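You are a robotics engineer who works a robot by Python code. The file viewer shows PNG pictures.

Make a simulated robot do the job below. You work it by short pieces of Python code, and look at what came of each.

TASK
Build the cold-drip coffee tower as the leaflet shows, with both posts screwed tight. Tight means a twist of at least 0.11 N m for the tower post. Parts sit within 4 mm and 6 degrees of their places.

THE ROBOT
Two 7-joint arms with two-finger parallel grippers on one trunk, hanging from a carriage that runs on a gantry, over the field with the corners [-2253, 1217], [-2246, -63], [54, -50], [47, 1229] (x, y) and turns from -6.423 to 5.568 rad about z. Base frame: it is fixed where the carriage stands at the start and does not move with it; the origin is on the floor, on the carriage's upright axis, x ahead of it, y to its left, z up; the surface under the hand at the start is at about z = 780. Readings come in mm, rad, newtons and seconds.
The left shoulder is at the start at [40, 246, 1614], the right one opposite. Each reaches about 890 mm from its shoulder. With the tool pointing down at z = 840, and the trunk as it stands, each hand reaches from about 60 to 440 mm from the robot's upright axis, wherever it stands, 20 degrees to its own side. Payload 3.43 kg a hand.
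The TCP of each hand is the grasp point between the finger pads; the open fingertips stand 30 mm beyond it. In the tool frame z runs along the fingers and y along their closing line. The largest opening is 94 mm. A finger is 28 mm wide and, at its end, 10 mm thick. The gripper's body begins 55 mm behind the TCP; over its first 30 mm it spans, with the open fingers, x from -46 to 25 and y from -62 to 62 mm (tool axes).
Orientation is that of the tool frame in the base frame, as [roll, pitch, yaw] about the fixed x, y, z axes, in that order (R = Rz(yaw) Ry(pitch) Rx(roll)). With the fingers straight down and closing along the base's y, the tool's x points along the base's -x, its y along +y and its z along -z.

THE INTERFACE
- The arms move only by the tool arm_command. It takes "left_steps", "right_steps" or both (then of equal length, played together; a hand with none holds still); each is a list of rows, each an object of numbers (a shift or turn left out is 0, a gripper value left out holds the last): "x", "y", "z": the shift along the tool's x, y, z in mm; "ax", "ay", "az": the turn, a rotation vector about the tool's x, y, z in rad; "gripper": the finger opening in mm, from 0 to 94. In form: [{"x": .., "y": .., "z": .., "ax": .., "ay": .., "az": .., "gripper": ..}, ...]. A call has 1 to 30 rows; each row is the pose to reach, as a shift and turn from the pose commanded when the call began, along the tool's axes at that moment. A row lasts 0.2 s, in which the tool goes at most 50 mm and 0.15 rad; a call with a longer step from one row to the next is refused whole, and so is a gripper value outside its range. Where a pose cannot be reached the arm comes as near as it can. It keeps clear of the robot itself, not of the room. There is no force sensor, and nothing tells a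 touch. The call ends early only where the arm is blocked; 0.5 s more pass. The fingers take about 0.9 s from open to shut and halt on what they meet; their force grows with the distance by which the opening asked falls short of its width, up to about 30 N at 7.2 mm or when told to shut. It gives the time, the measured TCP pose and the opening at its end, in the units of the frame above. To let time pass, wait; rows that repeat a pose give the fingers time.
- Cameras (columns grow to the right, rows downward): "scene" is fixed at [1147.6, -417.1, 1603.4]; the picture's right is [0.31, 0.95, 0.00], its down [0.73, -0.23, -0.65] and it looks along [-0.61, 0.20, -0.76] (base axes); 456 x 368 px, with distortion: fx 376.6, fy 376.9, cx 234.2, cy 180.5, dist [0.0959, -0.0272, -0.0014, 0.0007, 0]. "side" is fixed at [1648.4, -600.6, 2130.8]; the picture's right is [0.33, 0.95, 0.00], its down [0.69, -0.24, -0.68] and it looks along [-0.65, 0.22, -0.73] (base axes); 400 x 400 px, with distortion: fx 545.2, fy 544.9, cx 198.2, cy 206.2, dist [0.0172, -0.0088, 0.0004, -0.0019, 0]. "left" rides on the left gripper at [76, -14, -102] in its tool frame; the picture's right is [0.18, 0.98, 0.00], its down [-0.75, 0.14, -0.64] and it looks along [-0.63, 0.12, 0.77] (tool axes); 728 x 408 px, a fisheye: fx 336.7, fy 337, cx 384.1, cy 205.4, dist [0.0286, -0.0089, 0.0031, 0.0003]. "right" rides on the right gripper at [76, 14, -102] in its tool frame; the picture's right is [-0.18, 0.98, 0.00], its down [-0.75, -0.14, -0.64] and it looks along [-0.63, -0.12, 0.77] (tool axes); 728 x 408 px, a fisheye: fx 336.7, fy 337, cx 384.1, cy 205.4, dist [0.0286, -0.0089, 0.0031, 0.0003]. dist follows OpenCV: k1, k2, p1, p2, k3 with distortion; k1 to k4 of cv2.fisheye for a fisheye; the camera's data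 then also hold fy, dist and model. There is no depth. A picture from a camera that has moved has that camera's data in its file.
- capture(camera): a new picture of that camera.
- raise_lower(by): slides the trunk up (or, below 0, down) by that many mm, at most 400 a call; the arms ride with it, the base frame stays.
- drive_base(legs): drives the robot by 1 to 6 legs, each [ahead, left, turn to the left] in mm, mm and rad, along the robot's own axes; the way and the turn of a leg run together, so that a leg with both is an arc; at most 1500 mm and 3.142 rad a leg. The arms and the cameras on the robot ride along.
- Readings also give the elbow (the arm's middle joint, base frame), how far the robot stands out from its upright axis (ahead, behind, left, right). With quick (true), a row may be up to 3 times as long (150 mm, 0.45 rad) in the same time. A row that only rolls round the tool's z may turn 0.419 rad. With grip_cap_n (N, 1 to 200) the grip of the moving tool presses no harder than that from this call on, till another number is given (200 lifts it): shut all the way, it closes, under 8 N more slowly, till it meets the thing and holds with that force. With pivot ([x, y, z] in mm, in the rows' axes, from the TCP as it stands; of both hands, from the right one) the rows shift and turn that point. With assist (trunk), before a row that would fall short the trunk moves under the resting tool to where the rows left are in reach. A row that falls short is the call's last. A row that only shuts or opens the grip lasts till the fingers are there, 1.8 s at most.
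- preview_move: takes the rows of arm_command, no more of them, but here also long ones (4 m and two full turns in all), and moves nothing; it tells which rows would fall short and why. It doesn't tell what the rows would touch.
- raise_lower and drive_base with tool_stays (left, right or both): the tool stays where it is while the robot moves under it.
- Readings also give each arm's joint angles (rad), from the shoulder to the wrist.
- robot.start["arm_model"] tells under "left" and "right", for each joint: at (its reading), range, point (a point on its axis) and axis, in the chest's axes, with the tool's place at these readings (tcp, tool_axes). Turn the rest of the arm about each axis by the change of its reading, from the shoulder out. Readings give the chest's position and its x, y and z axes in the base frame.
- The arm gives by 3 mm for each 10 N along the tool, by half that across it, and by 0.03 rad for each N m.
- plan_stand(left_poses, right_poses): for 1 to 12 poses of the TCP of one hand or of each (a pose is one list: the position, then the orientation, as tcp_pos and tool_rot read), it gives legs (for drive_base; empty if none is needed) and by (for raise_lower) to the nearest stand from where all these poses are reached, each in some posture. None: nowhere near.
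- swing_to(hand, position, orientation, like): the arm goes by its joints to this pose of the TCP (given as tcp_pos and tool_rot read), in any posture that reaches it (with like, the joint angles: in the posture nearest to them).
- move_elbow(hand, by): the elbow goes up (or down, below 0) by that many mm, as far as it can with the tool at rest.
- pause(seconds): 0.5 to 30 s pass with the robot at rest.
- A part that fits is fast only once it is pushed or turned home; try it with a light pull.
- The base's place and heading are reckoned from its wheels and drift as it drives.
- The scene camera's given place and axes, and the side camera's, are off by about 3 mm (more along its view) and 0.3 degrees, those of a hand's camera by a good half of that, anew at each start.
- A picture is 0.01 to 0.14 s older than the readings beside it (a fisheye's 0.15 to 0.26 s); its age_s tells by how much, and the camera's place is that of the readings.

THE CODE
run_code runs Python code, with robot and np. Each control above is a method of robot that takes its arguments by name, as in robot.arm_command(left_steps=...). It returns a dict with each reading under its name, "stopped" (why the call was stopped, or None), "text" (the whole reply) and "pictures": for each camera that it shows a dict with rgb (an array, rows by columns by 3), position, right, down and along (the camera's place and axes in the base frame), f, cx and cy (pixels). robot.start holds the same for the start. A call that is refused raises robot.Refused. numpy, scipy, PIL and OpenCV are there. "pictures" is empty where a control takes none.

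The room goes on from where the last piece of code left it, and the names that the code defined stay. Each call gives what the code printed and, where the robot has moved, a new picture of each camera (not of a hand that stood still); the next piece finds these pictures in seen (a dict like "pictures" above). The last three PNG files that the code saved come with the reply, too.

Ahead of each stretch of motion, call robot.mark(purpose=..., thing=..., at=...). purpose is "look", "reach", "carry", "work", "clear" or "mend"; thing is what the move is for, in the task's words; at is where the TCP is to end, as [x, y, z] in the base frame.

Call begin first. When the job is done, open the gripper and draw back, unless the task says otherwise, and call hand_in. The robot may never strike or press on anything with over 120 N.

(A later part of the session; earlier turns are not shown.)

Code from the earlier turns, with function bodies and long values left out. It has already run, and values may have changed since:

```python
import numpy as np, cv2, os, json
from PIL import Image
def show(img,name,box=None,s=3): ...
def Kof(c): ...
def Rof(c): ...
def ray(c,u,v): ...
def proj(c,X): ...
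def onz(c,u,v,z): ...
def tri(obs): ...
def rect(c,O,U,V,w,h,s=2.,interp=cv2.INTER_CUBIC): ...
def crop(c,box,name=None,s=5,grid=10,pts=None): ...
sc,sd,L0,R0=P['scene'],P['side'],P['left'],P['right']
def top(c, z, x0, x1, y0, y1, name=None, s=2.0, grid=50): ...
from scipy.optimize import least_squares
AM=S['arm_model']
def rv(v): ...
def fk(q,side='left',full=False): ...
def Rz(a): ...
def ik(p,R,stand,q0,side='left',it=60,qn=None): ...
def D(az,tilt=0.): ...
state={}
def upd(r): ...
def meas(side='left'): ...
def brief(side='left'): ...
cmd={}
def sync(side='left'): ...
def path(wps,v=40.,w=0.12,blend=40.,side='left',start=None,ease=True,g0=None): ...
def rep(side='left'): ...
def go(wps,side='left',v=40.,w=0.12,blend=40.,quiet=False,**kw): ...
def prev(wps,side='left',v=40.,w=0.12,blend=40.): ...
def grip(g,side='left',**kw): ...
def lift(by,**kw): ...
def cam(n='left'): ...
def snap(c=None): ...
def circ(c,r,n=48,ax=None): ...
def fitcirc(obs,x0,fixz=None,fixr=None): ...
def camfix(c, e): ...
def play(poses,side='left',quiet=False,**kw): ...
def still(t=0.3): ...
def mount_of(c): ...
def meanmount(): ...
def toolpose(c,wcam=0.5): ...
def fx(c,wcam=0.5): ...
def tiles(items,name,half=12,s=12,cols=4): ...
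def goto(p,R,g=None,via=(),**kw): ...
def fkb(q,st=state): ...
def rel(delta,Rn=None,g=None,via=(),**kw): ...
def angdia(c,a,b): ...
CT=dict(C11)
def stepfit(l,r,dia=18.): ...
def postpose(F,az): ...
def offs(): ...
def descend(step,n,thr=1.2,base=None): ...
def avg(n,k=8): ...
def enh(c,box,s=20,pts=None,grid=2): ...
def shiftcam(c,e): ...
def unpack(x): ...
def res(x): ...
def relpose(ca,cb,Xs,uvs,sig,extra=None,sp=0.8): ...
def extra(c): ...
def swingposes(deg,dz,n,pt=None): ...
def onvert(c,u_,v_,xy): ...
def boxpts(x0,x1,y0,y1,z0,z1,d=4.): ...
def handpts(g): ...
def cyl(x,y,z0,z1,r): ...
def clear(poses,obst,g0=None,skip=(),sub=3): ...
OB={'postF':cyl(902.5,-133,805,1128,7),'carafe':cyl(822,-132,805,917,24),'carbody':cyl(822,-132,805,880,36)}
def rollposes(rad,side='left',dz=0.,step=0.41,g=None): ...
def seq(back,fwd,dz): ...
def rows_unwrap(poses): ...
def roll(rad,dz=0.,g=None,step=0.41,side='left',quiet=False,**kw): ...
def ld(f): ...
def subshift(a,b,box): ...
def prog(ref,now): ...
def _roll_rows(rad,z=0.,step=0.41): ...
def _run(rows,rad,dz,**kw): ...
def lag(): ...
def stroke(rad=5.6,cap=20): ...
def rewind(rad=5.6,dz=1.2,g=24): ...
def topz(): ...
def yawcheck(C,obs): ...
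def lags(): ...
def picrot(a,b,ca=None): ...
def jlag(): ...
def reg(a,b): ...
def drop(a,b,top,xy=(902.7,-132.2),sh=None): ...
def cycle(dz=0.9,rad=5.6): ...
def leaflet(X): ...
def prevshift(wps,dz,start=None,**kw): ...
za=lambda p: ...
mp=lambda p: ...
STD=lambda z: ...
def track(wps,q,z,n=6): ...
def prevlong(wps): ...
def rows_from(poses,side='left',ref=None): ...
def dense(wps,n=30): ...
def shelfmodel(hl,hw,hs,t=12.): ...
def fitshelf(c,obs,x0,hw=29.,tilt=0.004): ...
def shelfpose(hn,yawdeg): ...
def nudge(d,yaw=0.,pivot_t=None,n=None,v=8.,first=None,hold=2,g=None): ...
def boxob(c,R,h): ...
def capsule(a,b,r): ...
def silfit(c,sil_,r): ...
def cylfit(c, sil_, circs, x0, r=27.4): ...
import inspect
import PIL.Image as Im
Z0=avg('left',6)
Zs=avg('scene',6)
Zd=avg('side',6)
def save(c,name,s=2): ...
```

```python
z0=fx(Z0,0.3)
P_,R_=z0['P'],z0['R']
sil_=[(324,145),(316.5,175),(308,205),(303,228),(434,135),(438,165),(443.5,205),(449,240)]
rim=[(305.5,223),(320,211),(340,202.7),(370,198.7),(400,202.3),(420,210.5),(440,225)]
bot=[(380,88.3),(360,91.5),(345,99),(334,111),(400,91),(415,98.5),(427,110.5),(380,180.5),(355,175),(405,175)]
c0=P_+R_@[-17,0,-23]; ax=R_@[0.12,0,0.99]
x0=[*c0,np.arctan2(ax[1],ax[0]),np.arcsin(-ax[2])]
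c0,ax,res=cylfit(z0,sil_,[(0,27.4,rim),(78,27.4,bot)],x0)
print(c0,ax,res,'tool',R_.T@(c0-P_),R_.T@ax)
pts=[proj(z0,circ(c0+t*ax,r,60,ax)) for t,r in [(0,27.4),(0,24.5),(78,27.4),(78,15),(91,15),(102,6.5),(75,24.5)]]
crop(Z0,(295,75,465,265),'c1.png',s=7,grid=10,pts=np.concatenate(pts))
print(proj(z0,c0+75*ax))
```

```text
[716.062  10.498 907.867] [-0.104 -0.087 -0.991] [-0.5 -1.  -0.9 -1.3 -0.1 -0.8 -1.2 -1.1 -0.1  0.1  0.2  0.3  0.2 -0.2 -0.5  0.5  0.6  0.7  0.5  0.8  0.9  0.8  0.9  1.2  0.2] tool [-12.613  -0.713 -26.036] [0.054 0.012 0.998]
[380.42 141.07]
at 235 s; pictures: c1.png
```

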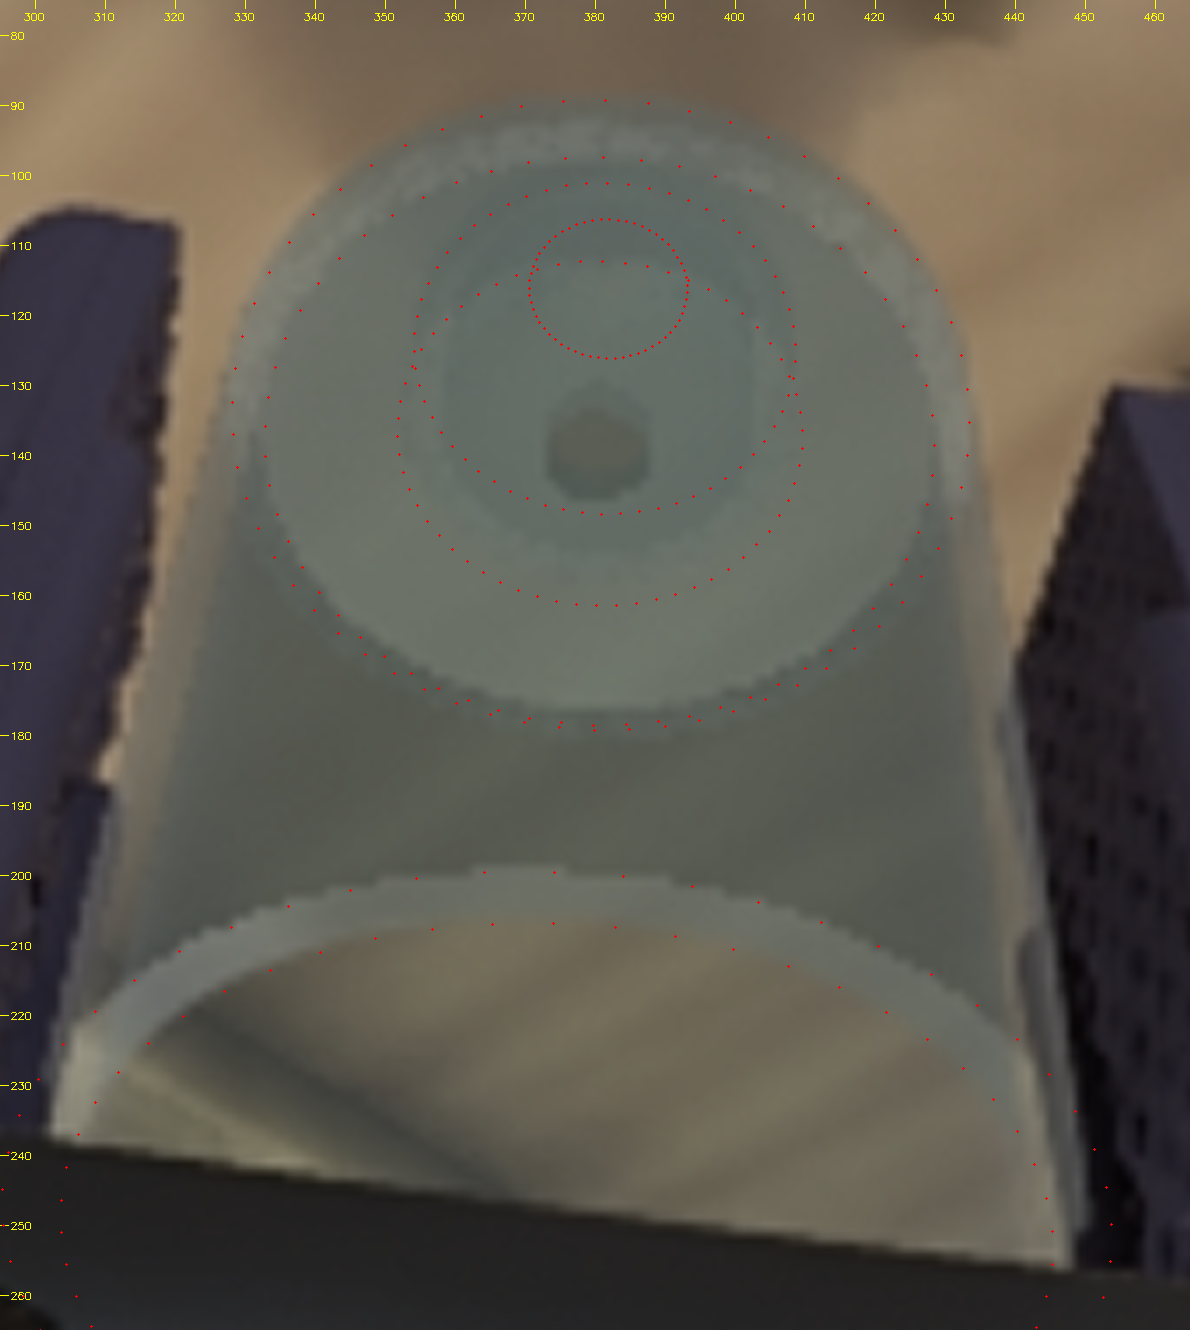

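```python
def glassfit(c,sil_,circs,x0=(-14,-24,0.08),free=False):
    P_,R_=c['P'],c['R']
    def f(x):
        c0=P_+R_@[x[0],x[3],x[1]]; ax=R_@(np.array([x[2],x[4],1])/np.linalg.norm([x[2],x[4],1])); out=[]; r=x[5]
        for uv in sil_:
            o,d=ray(c,*uv); n=np.cross(d,ax); n/=np.linalg.norm(n); out.append(abs((c0-o)@n)-r)
        for t,rr,pts_ in circs:
            if t>0: t=t+x[6]
            for uv in pts_:
                o,d=ray(c,*uv); cc=c0+t*ax; k=(cc-o)@ax/(d@ax); out.append((np.linalg.norm(o+k*d-cc)-(r if rr is None else rr))*min(1,abs(d@ax)*1.5))
        out+= [x[3]*0.5,x[4]*50,(r-27.4)*1.0,x[6]*0.2]
        return out
    s=least_squares(f,[*x0,0,0,27.4,0]); return s.x,np.round(s.fun,1)
print(glassfit(z0,sil_,[(0,None,rim),(78,None,bot)]))
Rg=D(88,-4)
wps=[([735,14,950],D(48,-8),None),([805,5,1055],D(85,-4),None),([824,-55,1058],Rg,None),([824,-116,1048],Rg,None)]
ps=path(wps,v=40,blend=40)
clear(ps,OB); prev(wps+[([824,-116,1009],Rg,None)])
q=track([cmd['left']]+[(w[0],w[1]) for w in wps]+[([824,-116,1009],Rg)],np.array(state['left_joint angles']),state['chest position'][2])
```

```text
(array([-13.167, -24.611,   0.075,  -0.554,   0.007,  27.371,  -3.257]), array([-0.7, -1. , -0.8, -1.1, -0.2, -0.8, -1.1, -1. , -0. ,  0.1,  0.2,  0.3,  0.2, -0.3, -0.5,  0.6,  0.6,  0.6,  0.3,  0.9,  0.9,  0.7,  0.9,  1. ,  0.2,
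       -0.3,  0.4, -0. , -0.7]))
{('body', 'postF'): (22.2, 11), ('body', 'postN'): (24.2, 11), ('fing', 'postF'): (26.2, 11), ('fing', 'postN'): (28.5, 11), ('wrist', 'postF'): (51.4, 11), ('wrist', 'postN'): (52.6, 11)}
13 every row is in reach
[723.  12. 882.] [-0.08, 1.12, -0.5, 0.92, -0.92, 0.14, -0.37] 0.0 0.0 [ 567.925  131.372 1332.94 ]
[735  14 950] [-0.23, 1.44, -0.64, 1.29, -0.68, 0.22, 0.21] 0.0 0.0 [ 597.623  149.852 1428.395]
[ 805    5 1055] [-0.05, 1.65, -0.73, 1.33, -0.77, 0.29, 0.9] 0.0 0.0 [ 608.364  140.365 1499.607]
[ 824  -55 1058] [0.44, 1.44, -0.86, 1.13, -1.09, 0.11, 0.77] 0.0 0.0 [ 612.055  115.966 1441.661]
[ 824 -116 1048] [0.86, 1.31, -1.25, 1.03, -1.11, 0.09, 0.81] 0.0 0.0 [ 619.526   67.903 1426.5  ]
[ 824 -116 1009] [0.86, 1.24, -1.36, 0.93, -1.02, 0.14, 0.81] 0.0 0.0 [ 617.607   49.706 1409.574]
at 235 s; pictures: scene, side
```

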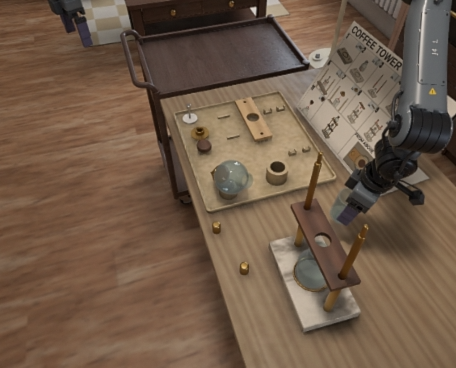

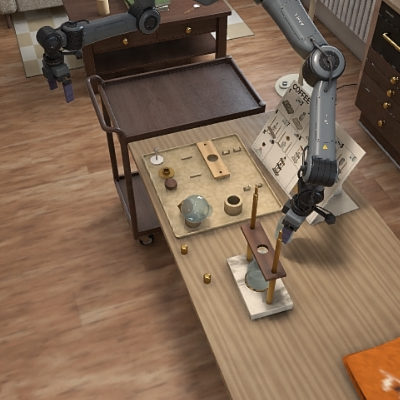

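```python
robot.mark(purpose='carry',thing='glass',at=[824,-116,1009])
ps=path(wps,v=32,blend=40)
play(ps+[ps[-1]]*2)
Z1=avg('left',6); Zs=avg('scene',6); Zd=avg('side',6)
save(Z1,'z0.png',2); crop(Z1,(295,55,465,265),'c1.png',s=6,grid=10); crop(Zs,(270,130,400,330),'c2.png',s=6,grid=10)
```

```text
t 238.5 tcp [ 822.1 -114.7 1046.8] meas-cmd [-1.9  1.3 -1.2] rot err mrad [ 2.654 -4.676  1.424] grip 57.6 q [0.368, 1.14, -0.3, 0.915, -1.349, -0.319, 0.552] chest z 1496.4
at 239 s; pictures: scene, left, side, z0.png, c1.png, c2.png
```

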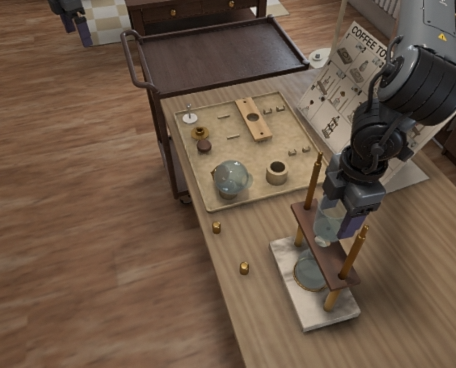

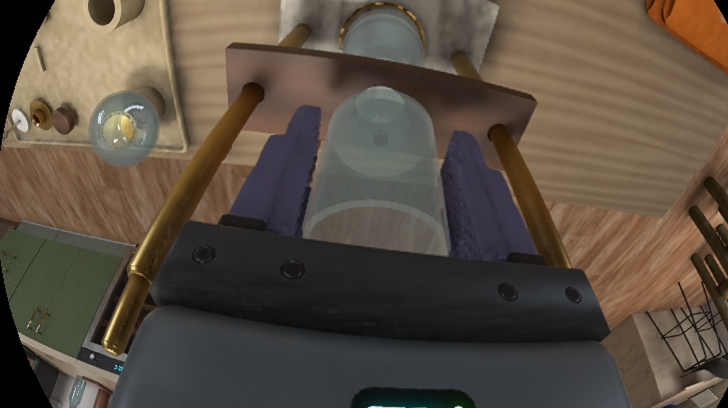

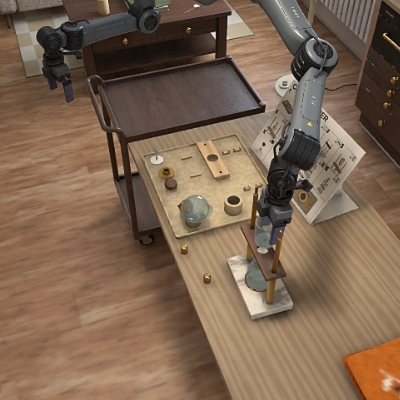

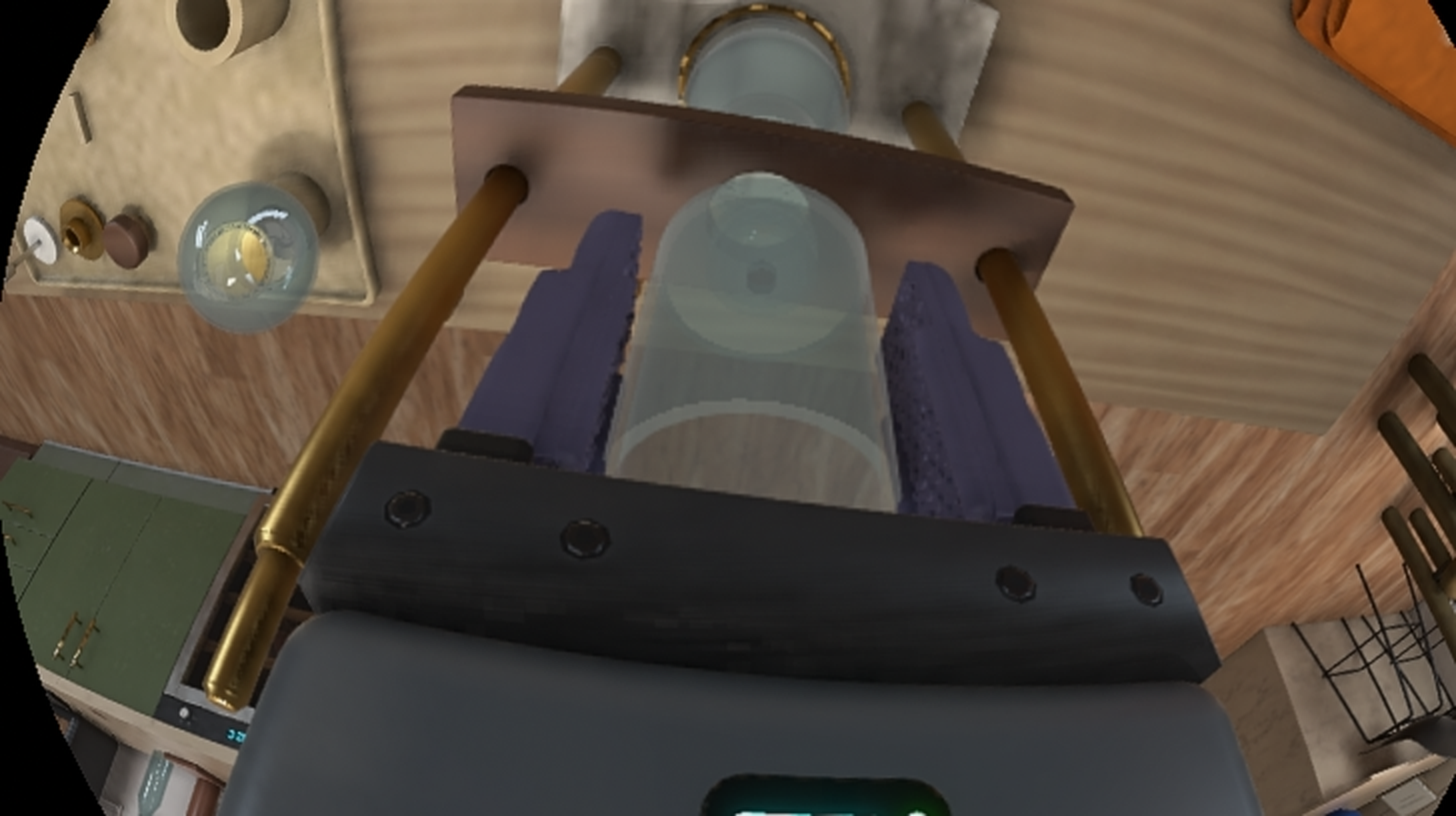

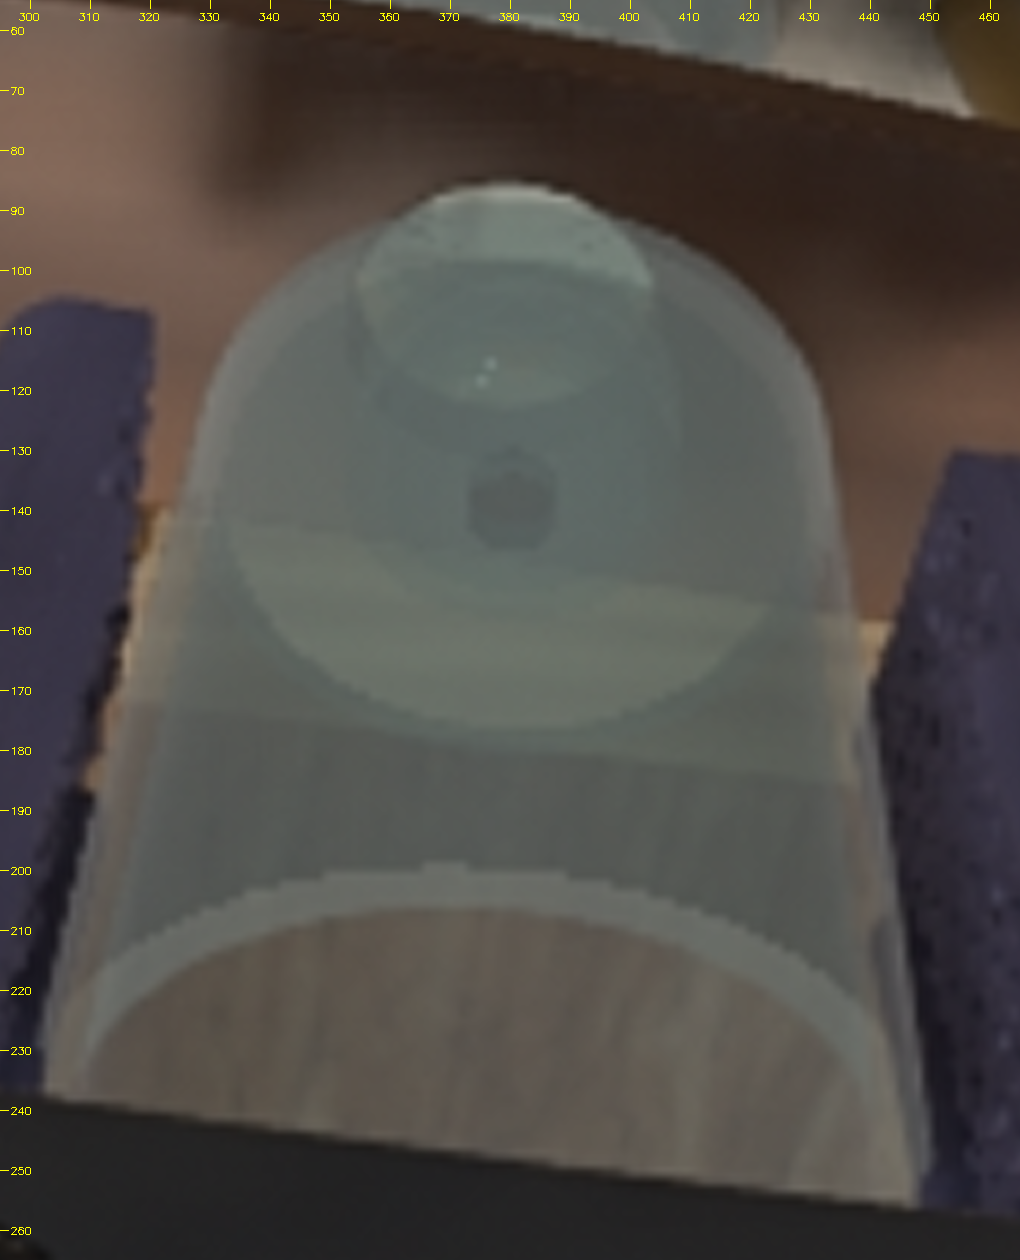

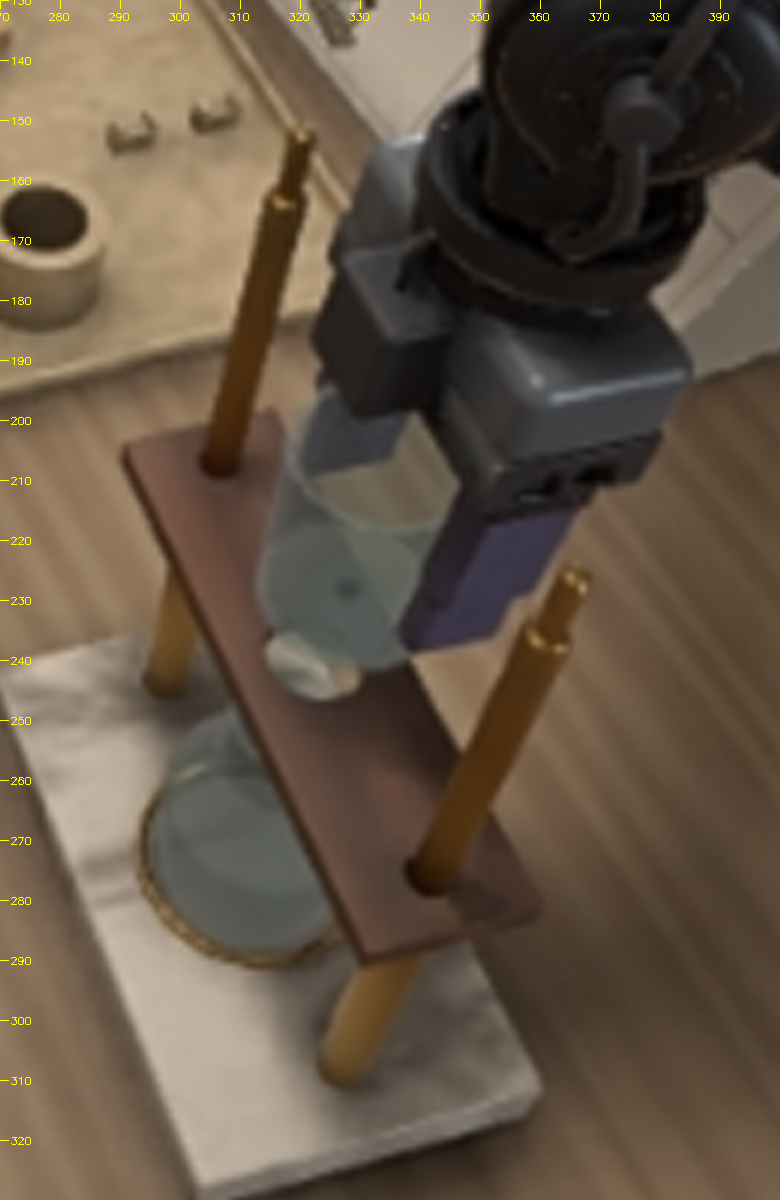

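```python
z1=fx(Z1,0.3); P_,R_=z1['P'],z1['R']
gc=np.array([-13.2,-0.55,-24.6]); ga=np.array([0.075,0.007,1]); ga/=np.linalg.norm(ga)
c0=P_+R_@gc; ax=R_@ga
print('rim',c0,'ax',ax,'bottom',c0+76*ax,'spout',c0+89*ax,'tip',c0+100*ax)
top=[(379.5,85.3),(365,89.7),(393,89.3),(356,99),(403,101),(370,87)]
print(fitcirc([(z1,top)],[824,-129,956,15.8],fixz=956,fixr=15.85))
print(fitcirc([(z1,[(379,122.5),(365,118.5),(393,119.5),(358,110),(401,111)])],[824,-129,956,15.8],fixz=944.5,fixr=15.85))
h,_=fitcirc([(z1,top)],[824,-129,956,15.8],fixz=956,fixr=15.85)
pts=[proj(z1,circ([h[0],h[1],z],15.85,60)) for z in (956,944.5)]+[proj(z1,circ(c0+t*ax,r,30,ax)) for t,r in [(76,15),(89,15)]]
e=enh(Z1['rgb'],(340,70,420,165)) if 0 else None
im=crop(Z1,(340,70,420,165),None,s=12,grid=10).astype(float); im=np.clip((im-60)*3,0,255).astype(np.uint8)
for p in np.concatenate(pts): cv2.circle(im,(int((p[0]-340)*12),int((p[1]-70)*12)),2,(255,0,0),-1)
Image.fromarray(im).save('c1.png')
for uv in [(253,92),(498,133)]: print(onz(z1,*uv,956))
```

```text
rim [ 822.194 -125.38  1071.629] ax [ 0.014  0.007 -1.   ] bottom [ 823.263 -124.869  995.638] spout [ 823.445 -124.781  982.64 ] tip [ 823.6   -124.707  971.641]
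(array([ 822.579, -129.496,  956.   ,   15.85 ]), 0.1711810714234753)
(array([ 822.783, -130.027,  944.5  ,   15.85 ]), 0.215164539029626)
[ 742.549 -126.183  956.   ]
[ 902.877 -133.027  956.   ]
at 239 s; pictures: c1.png
```

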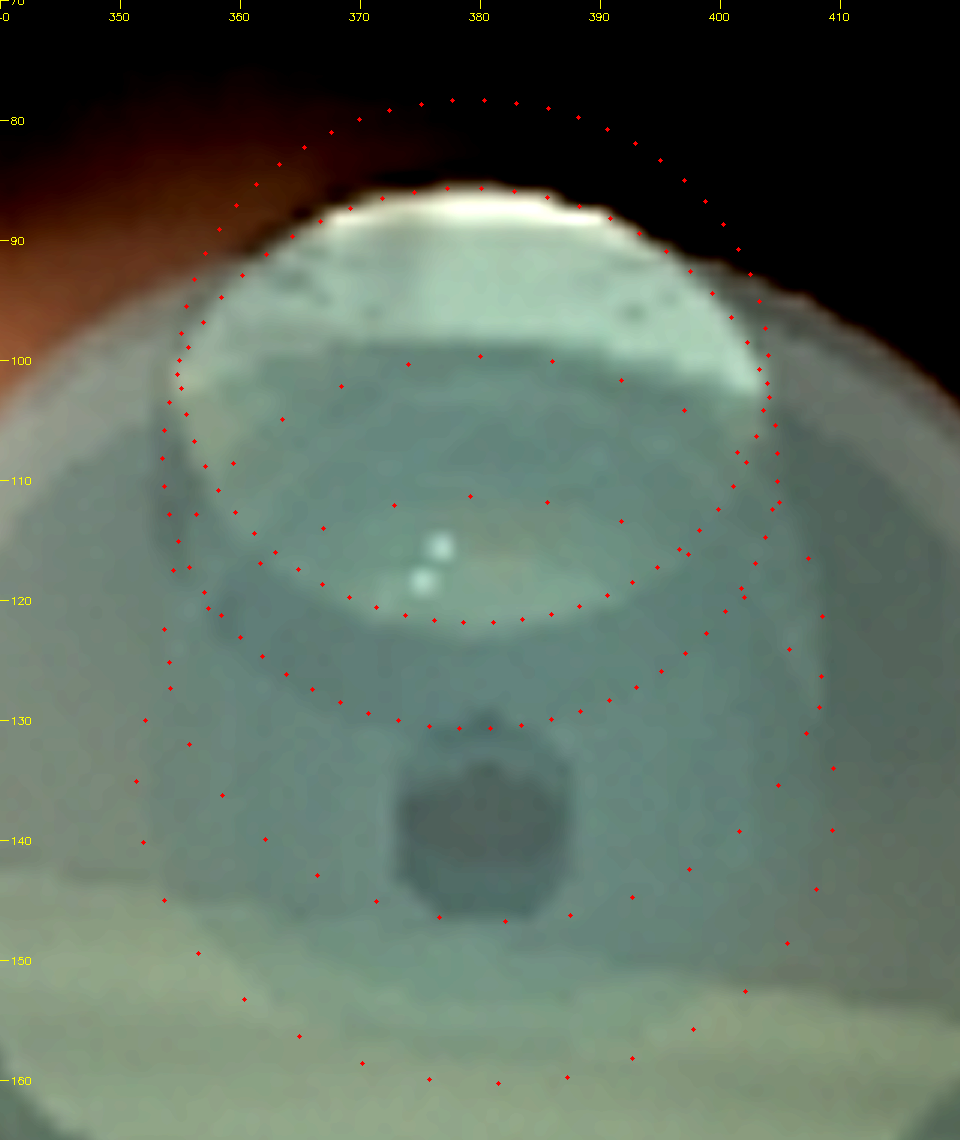

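```python
def onzs(c,u,v,z): return onz(c,u,v,z)
print('scene floor hole',onz(sc,328,228,998),'shelf hole',onz(sc,322.4,239.2,956))
nudge([-0.7,-4.8,-23],first=-8,v=8)
Z2=avg('left',6); Zs=avg('scene',6)
z2=fx(Z2,0.3); P_,R_=z2['P'],z2['R']; c0=P_+R_@gc; ax=R_@ga
print('rim',c0,'ax',ax,'bottom',c0+76*ax,'spout',c0+89*ax,'tip',c0+100*ax)
pts=[proj(z2,circ([822.7,-129.7,z],15.85,40)) for z in (956,944.5)]
im=crop(Z2,(325,80,435,185),None,s=9,grid=10).astype(float); im=np.clip((im-60)*3,0,255).astype(np.uint8)
for p in np.concatenate(pts): cv2.circle(im,(int((p[0]-325)*9),int((p[1]-80)*9)),2,(255,0,0),-1)
Image.fromarray(im).save('c1.png'); crop(Zs,(290,190,360,270),'c2.png',s=12,grid=10)
```

```text
scene floor hole [ 826.673 -127.68   998.   ] shelf hole [ 824.666 -130.137  956.   ]
t 240.0 tcp [ 823.3 -119.1 1024.1] meas-cmd [-0.   1.7 -0.9] rot err mrad [ 0.624 -5.604  2.498] grip 57.6 q [0.407, 1.094, -0.337, 0.836, -1.304, -0.333, 0.494] chest z 1496.3
rim [ 821.83  -130.681 1050.17 ] ax [ 0.012  0.005 -1.   ] bottom [ 822.752 -130.298  974.177] spout [ 822.909 -130.233  961.178] tip [ 823.043 -130.177  950.179]
at 240 s; pictures: scene, left, side, c1.png, c2.png
```

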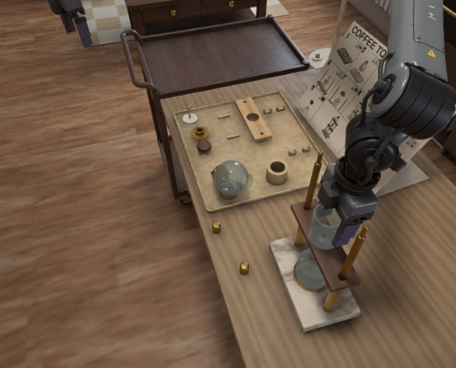

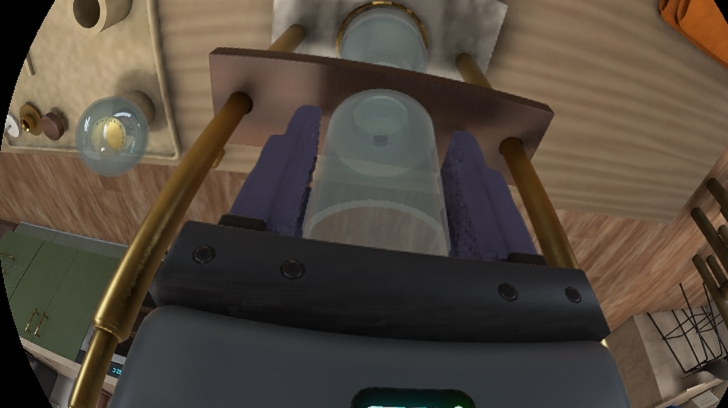

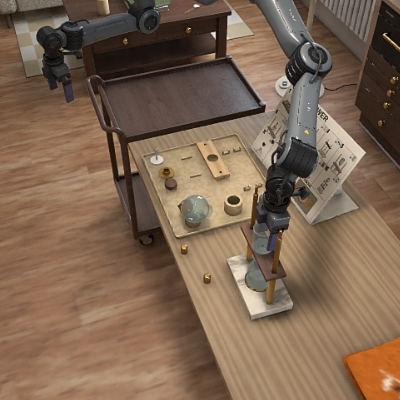

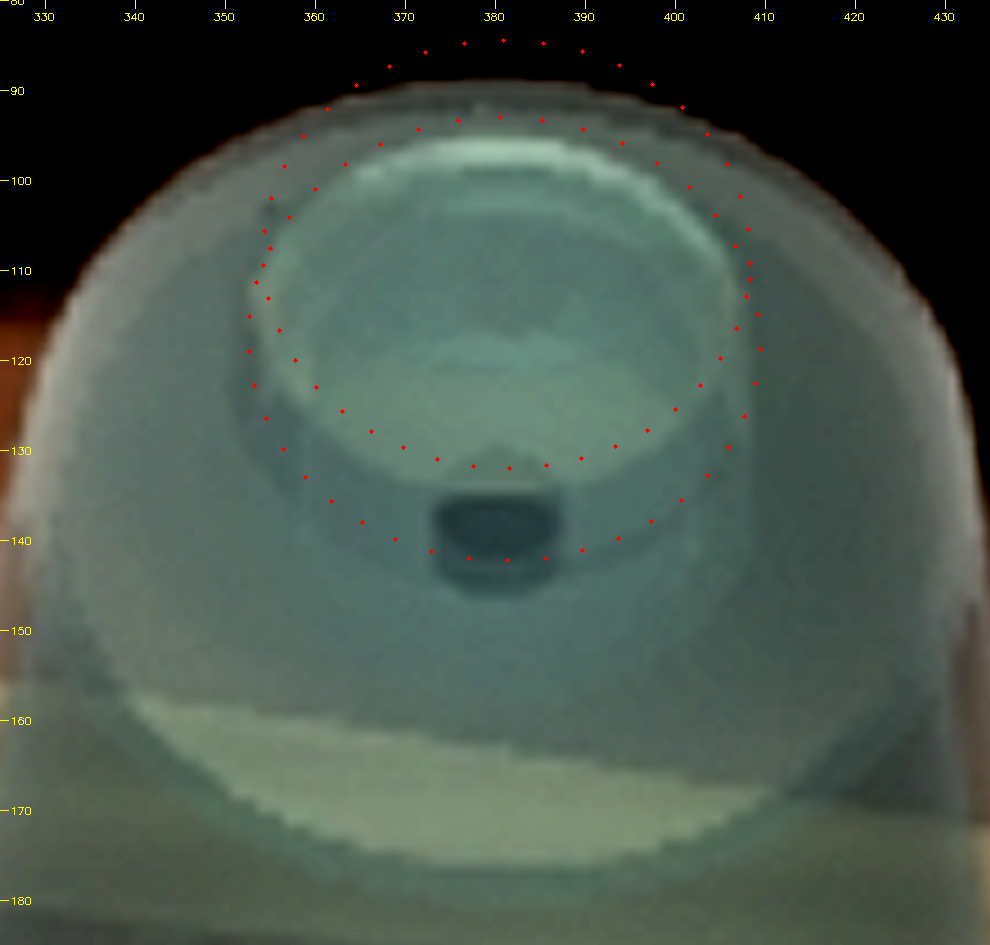

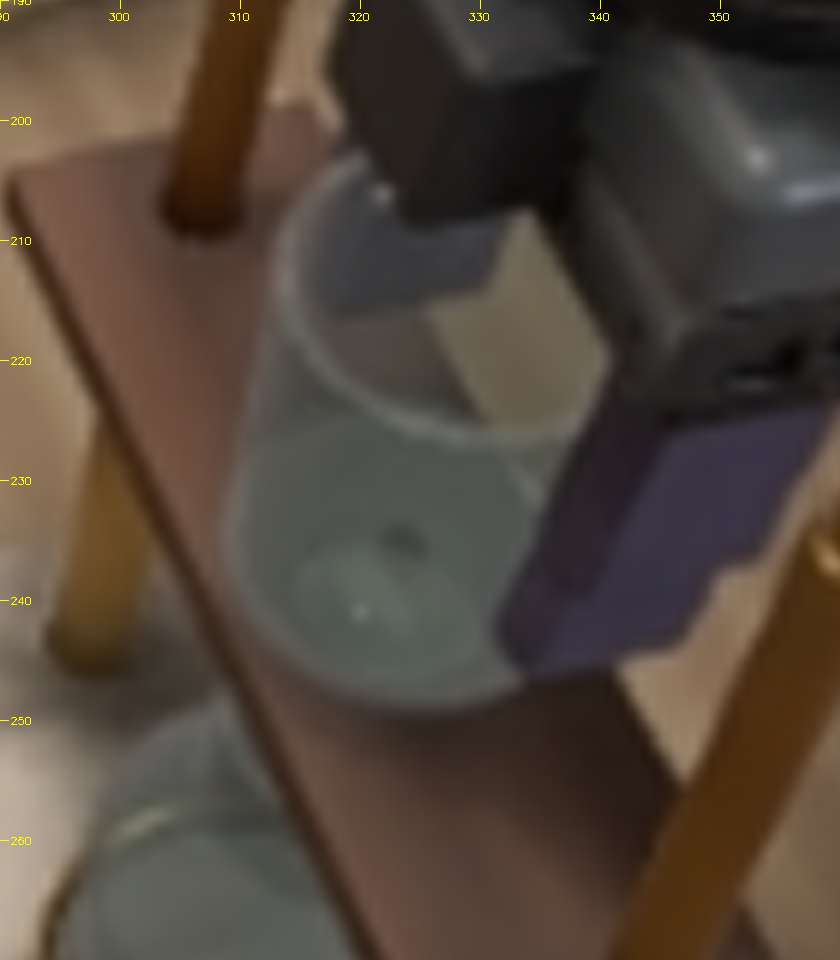

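```python
b=offs()[2]
nudge([-0.6,-0.3,-14],first=-3,v=5,hold=0)
print(descend(1.5,5,thr=1.1,base=b))
Z3=avg('left',6); Zs=avg('scene',6)
z3=fx(Z3,0.3); P_,R_=z3['P'],z3['R']; c0=P_+R_@gc; ax=R_@ga
print('rim',c0,'ax',ax,'bottom',c0+76*ax)
im=crop(Z3,(295,75,465,265),None,s=6,grid=10).astype(float); im=np.clip((im-50)*2.5,0,255).astype(np.uint8)
Image.fromarray(im).save('c1.png'); crop(Zs,(290,190,360,270),'c2.png',s=12,grid=10)
```

```text
t 241.2 tcp [ 823.  -119.2 1009.8] meas-cmd [ 0.3  1.9 -1.2] rot err mrad [-4.205 -0.445  0.153] grip 57.6 q [0.419, 1.072, -0.354, 0.791, -1.278, -0.332, 0.459] chest z 1496.5
z 1009.7 off [0.4 2.1 0.2] rot [-4.205 -0.445  0.153]
True
rim [ 822.426 -130.124 1036.986] ax [ 0.008  0.003 -1.   ] bottom [ 823.054 -129.868  960.989]
at 242 s; pictures: scene, left, side, c1.png, c2.png
```

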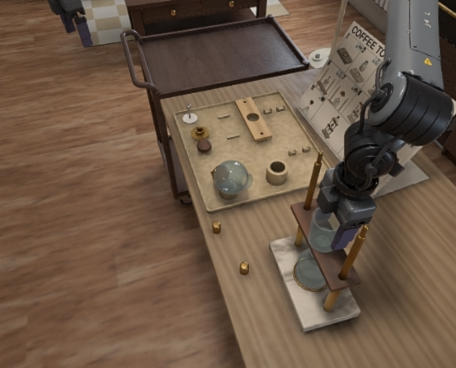

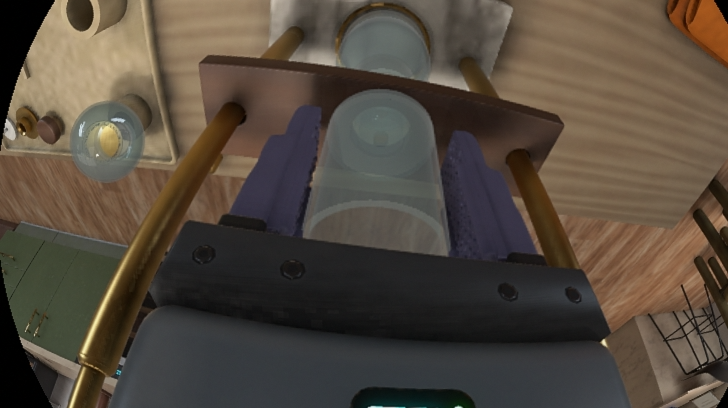

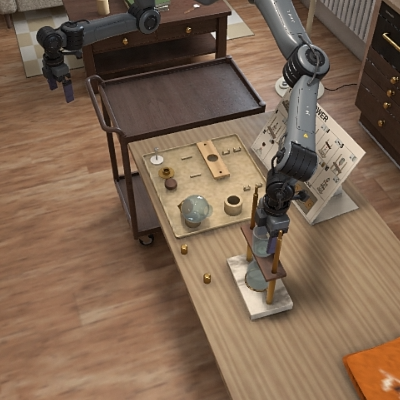

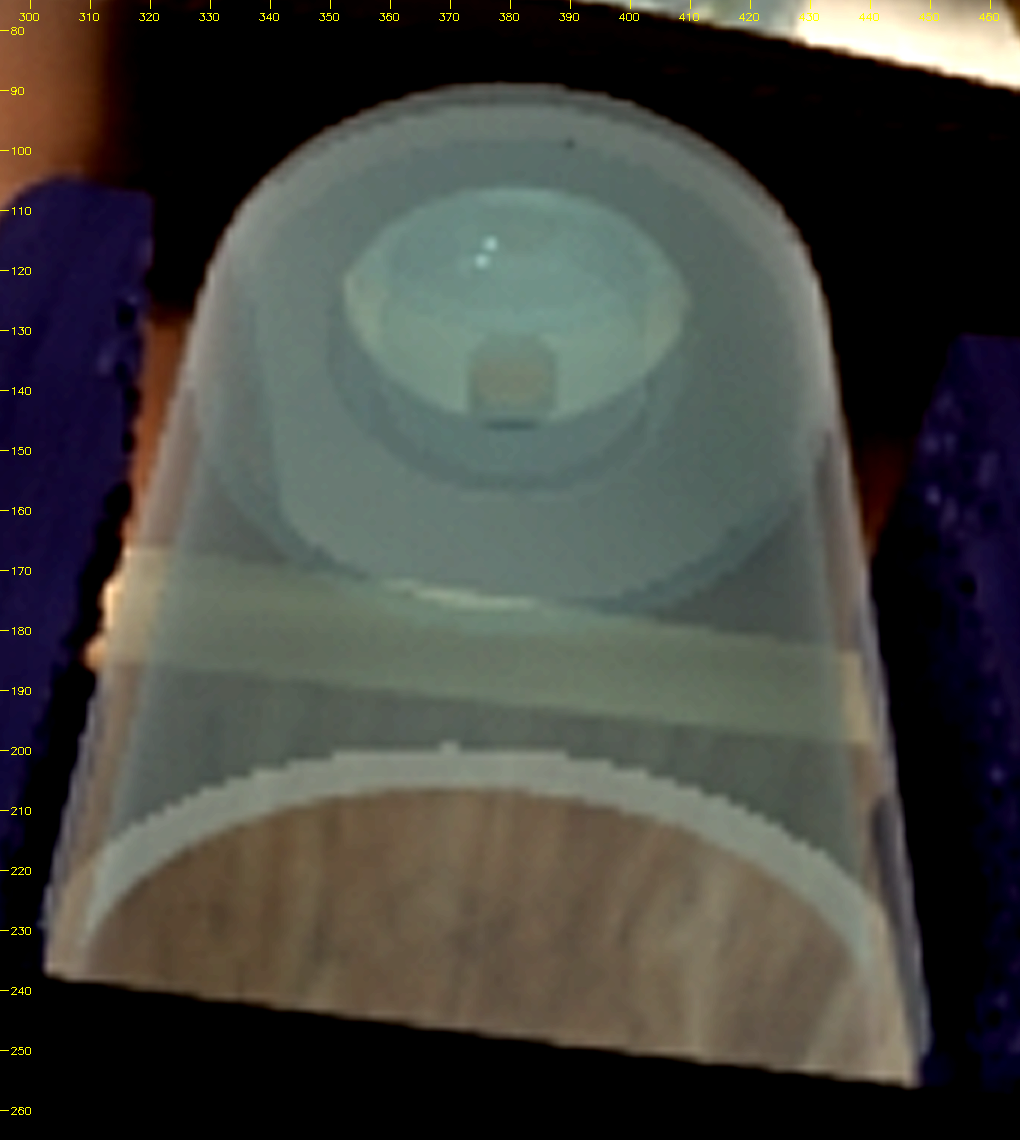

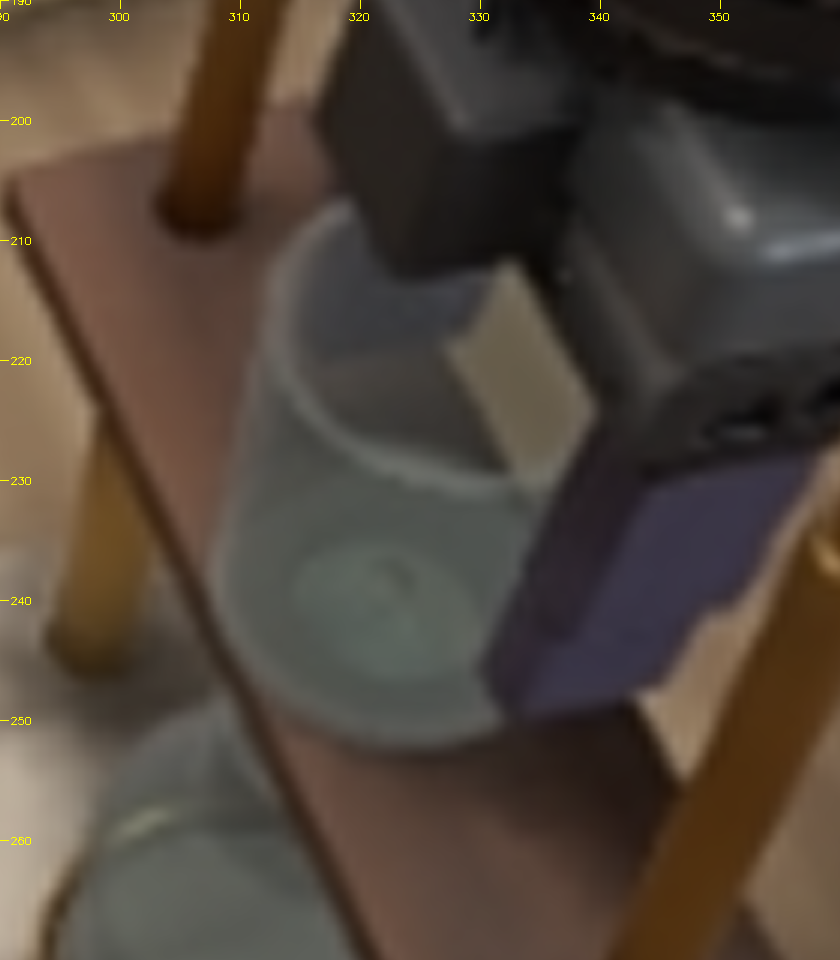

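```python
hb=fitcirc([(z3,[(380,106),(365,109.5),(395,109),(353,123),(409.5,124),(380,156.5),(360,150),(400,150.5)])],[824,-129,956,15.8],fixz=956); print(hb)
gb=fitcirc([(z3,[(380,88.6),(360,91.8),(345,99.3),(334,111.3),(400,91.3),(415,98.8),(427,110.8),(380,180.5),(355,175),(405,175)])],[824,-129,956,27],fixz=956); print(gb)
print(z3['position'])
```

```text
(array([ 823.154, -130.185,  956.   ,   15.771]), 0.17597634658837086)
(array([ 823.581, -133.891,  956.   ,   29.166]), 0.21448571469305516)
[ 812.76   -36.417 1108.259]
at 242 s; pictures: none, as the robot has not moved
```

```python
print(descend(2.0,4,thr=2.2,base=-0.9))
Z3=avg('left',6); Zs=avg('scene',6)
z3=fx(Z3,0.3); P_,R_=z3['P'],z3['R']; c0=P_+R_@gc; ax=R_@ga
print('rim',c0,'ax',ax,'bottom',c0+76*ax)
im=crop(Z3,(295,75,465,265),None,s=6,grid=10).astype(float); im=np.clip((im-50)*2.5,0,255).astype(np.uint8)
Image.fromarray(im).save('c1.png'); crop(Zs,(290,190,360,270),'c2.png',s=12,grid=10)
```

```text
z 1010.6 off [0.5 2.5 3.1] rot [-3.351 -4.462 -2.562]
True
rim [ 823.157 -129.578 1036.083] ax [ 0.008  0.001 -1.   ] bottom [ 823.777 -129.48   960.086]
at 242 s; pictures: scene, side, c1.png, c2.png
```

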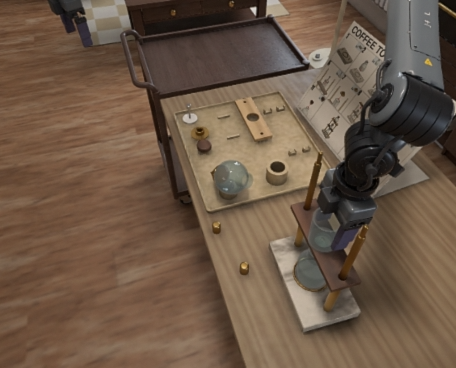

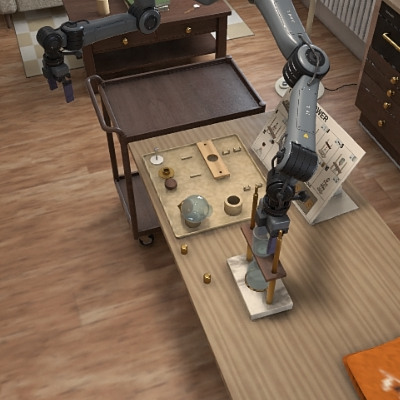

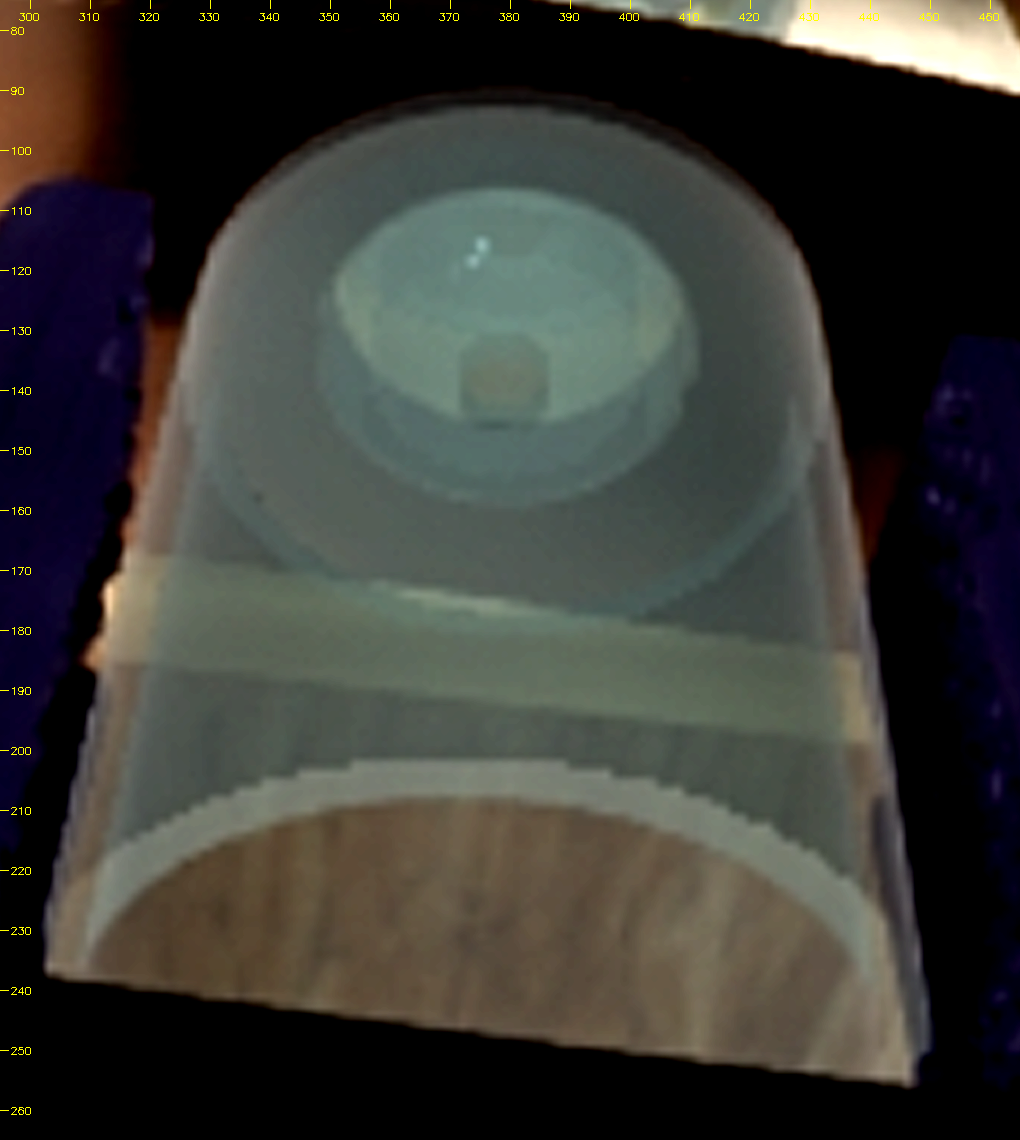

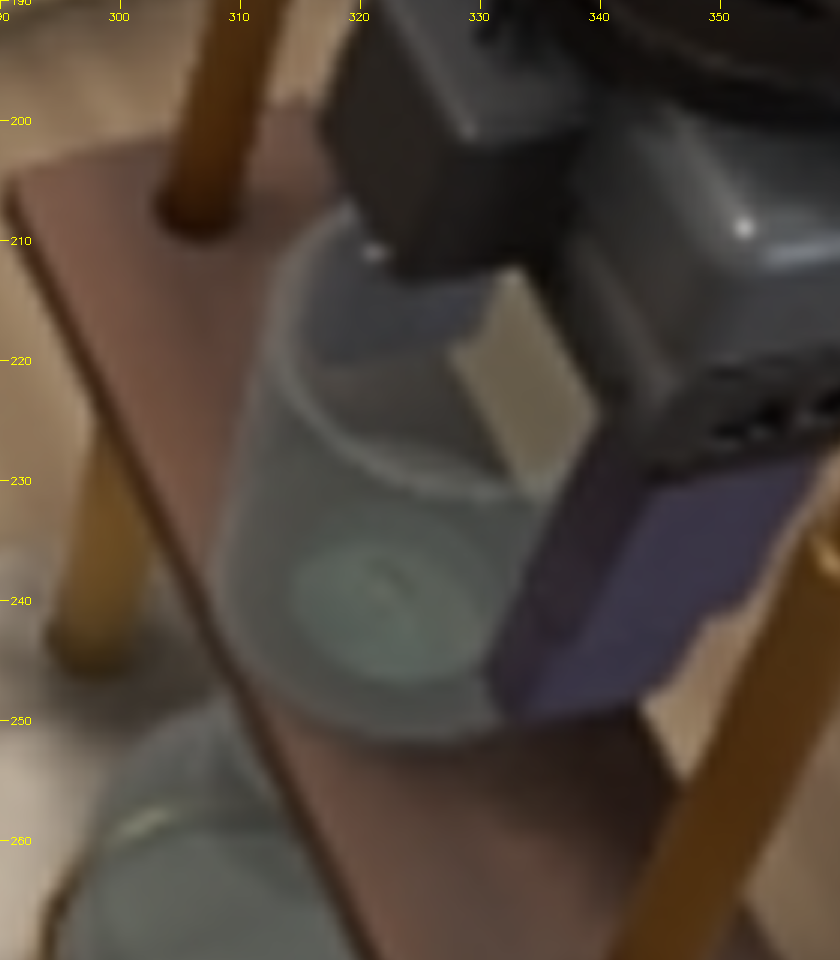

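```python
OB['glass']=cyl(823.5,-129.8,956,1037,28)
p,R=cmd['left']; print(p)
Rf=D(50,0)
w1=[(p+[0,0,3],R,72)]
w2=[(p+[0,0,72],D(88,0),72),([812,-180,1090],D(86,0),60),([690,-225,1070],D(80,0),36),([193,-261,915],Rf,30),([193,-261,890],Rf,30)]
ps=path(w1+w2,v=45,blend=30)
clear(ps,OB,g0=72)
prev(w1+w2+[([193,-261,865],Rf,30)])
q=track([cmd['left']]+[(w[0],w[1]) for w in w2]+[([193,-261,865],Rf),([400,-240,1050],D(70)),([824,-130,1140],D(88)),([824,-130,1240],D(88))],np.array(state['left_joint angles']),state['chest position'][2])
print(AM['left']['range'])
```

```text
[ 822.7 -121.1 1007.5]
{('fing', 'glass'): (1.3, 2), ('fing', 'filter'): (15.6, 19), ('fing', 'postN'): (17.0, 2), ('body', 'postN'): (19.0, 2), ('fing', 'postF'): (20.3, 0), ('body', 'postF'): (20.3, 0)}
23 every row is in reach
[ 823. -121. 1008.] [0.58, 1.15, -0.79, 0.84, -1.17, -0.09, 0.61] 0.0 0.0 [ 606.631   50.738 1376.894]
[ 823. -121. 1080.] [1.05, 1.31, -1.39, 1.05, -1.22, 0.05, 0.85] 0.0 0.0 [ 623.368   59.252 1443.145]
[ 812 -180 1090] [1.28, 1.2, -1.63, 1.02, -1.23, 0.08, 0.91] 0.0 0.0 [ 626.52    16.536 1450.807]
[ 690 -225 1070] [1.21, 1.24, -1.6, 1.49, -1.19, -0.09, 1.21] 0.0 0.0 [ 625.713   30.194 1445.568]
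[ 193 -261  915] [0.78, 0.32, -1.71, 1.65, -1.19, -0.77, 1.68] 0.0 0.0 [ 455.556 -154.42  1257.698]
[ 193 -261  890] [0.63, 0.34, -1.56, 1.57, -1.15, -0.87, 1.47] 0.0 0.0 [ 444.682 -120.713 1229.516]
[ 193 -261  865] [0.46, 0.34, -1.38, 1.49, -1.06, -0.97, 1.21] 0.0 0.0 [ 427.677  -82.878 1203.855]
[ 400 -240 1050] [1.22, 0.93, -1.8, 2.11, -1.22, -0.44, 1.92] 0.0 0.0 [ 606.783  -66.48  1411.63 ]
[ 824 -130 1140] [1.39, 1.36, -1.65, 1.13, -1.32, 0.07, 0.9] 0.0 0.0 [ 626.311   64.691 1475.569]
[ 824 -130 1240] [1.97, 1.38, -2.04, 1.19, -1.45, 0.1, 0.91] 20.7 0.078 [ 624.794   74.694 1518.964]
[[-1.15192, 2.96706], [-0.40143, 2.56563], [-2.56563, 2.56563], [0.03491, 2.51327], [-1.46608, 1.46608], [-2.00713, 2.00713], [-3.00197, 3.00197]]
at 242 s; pictures: scene, side
```

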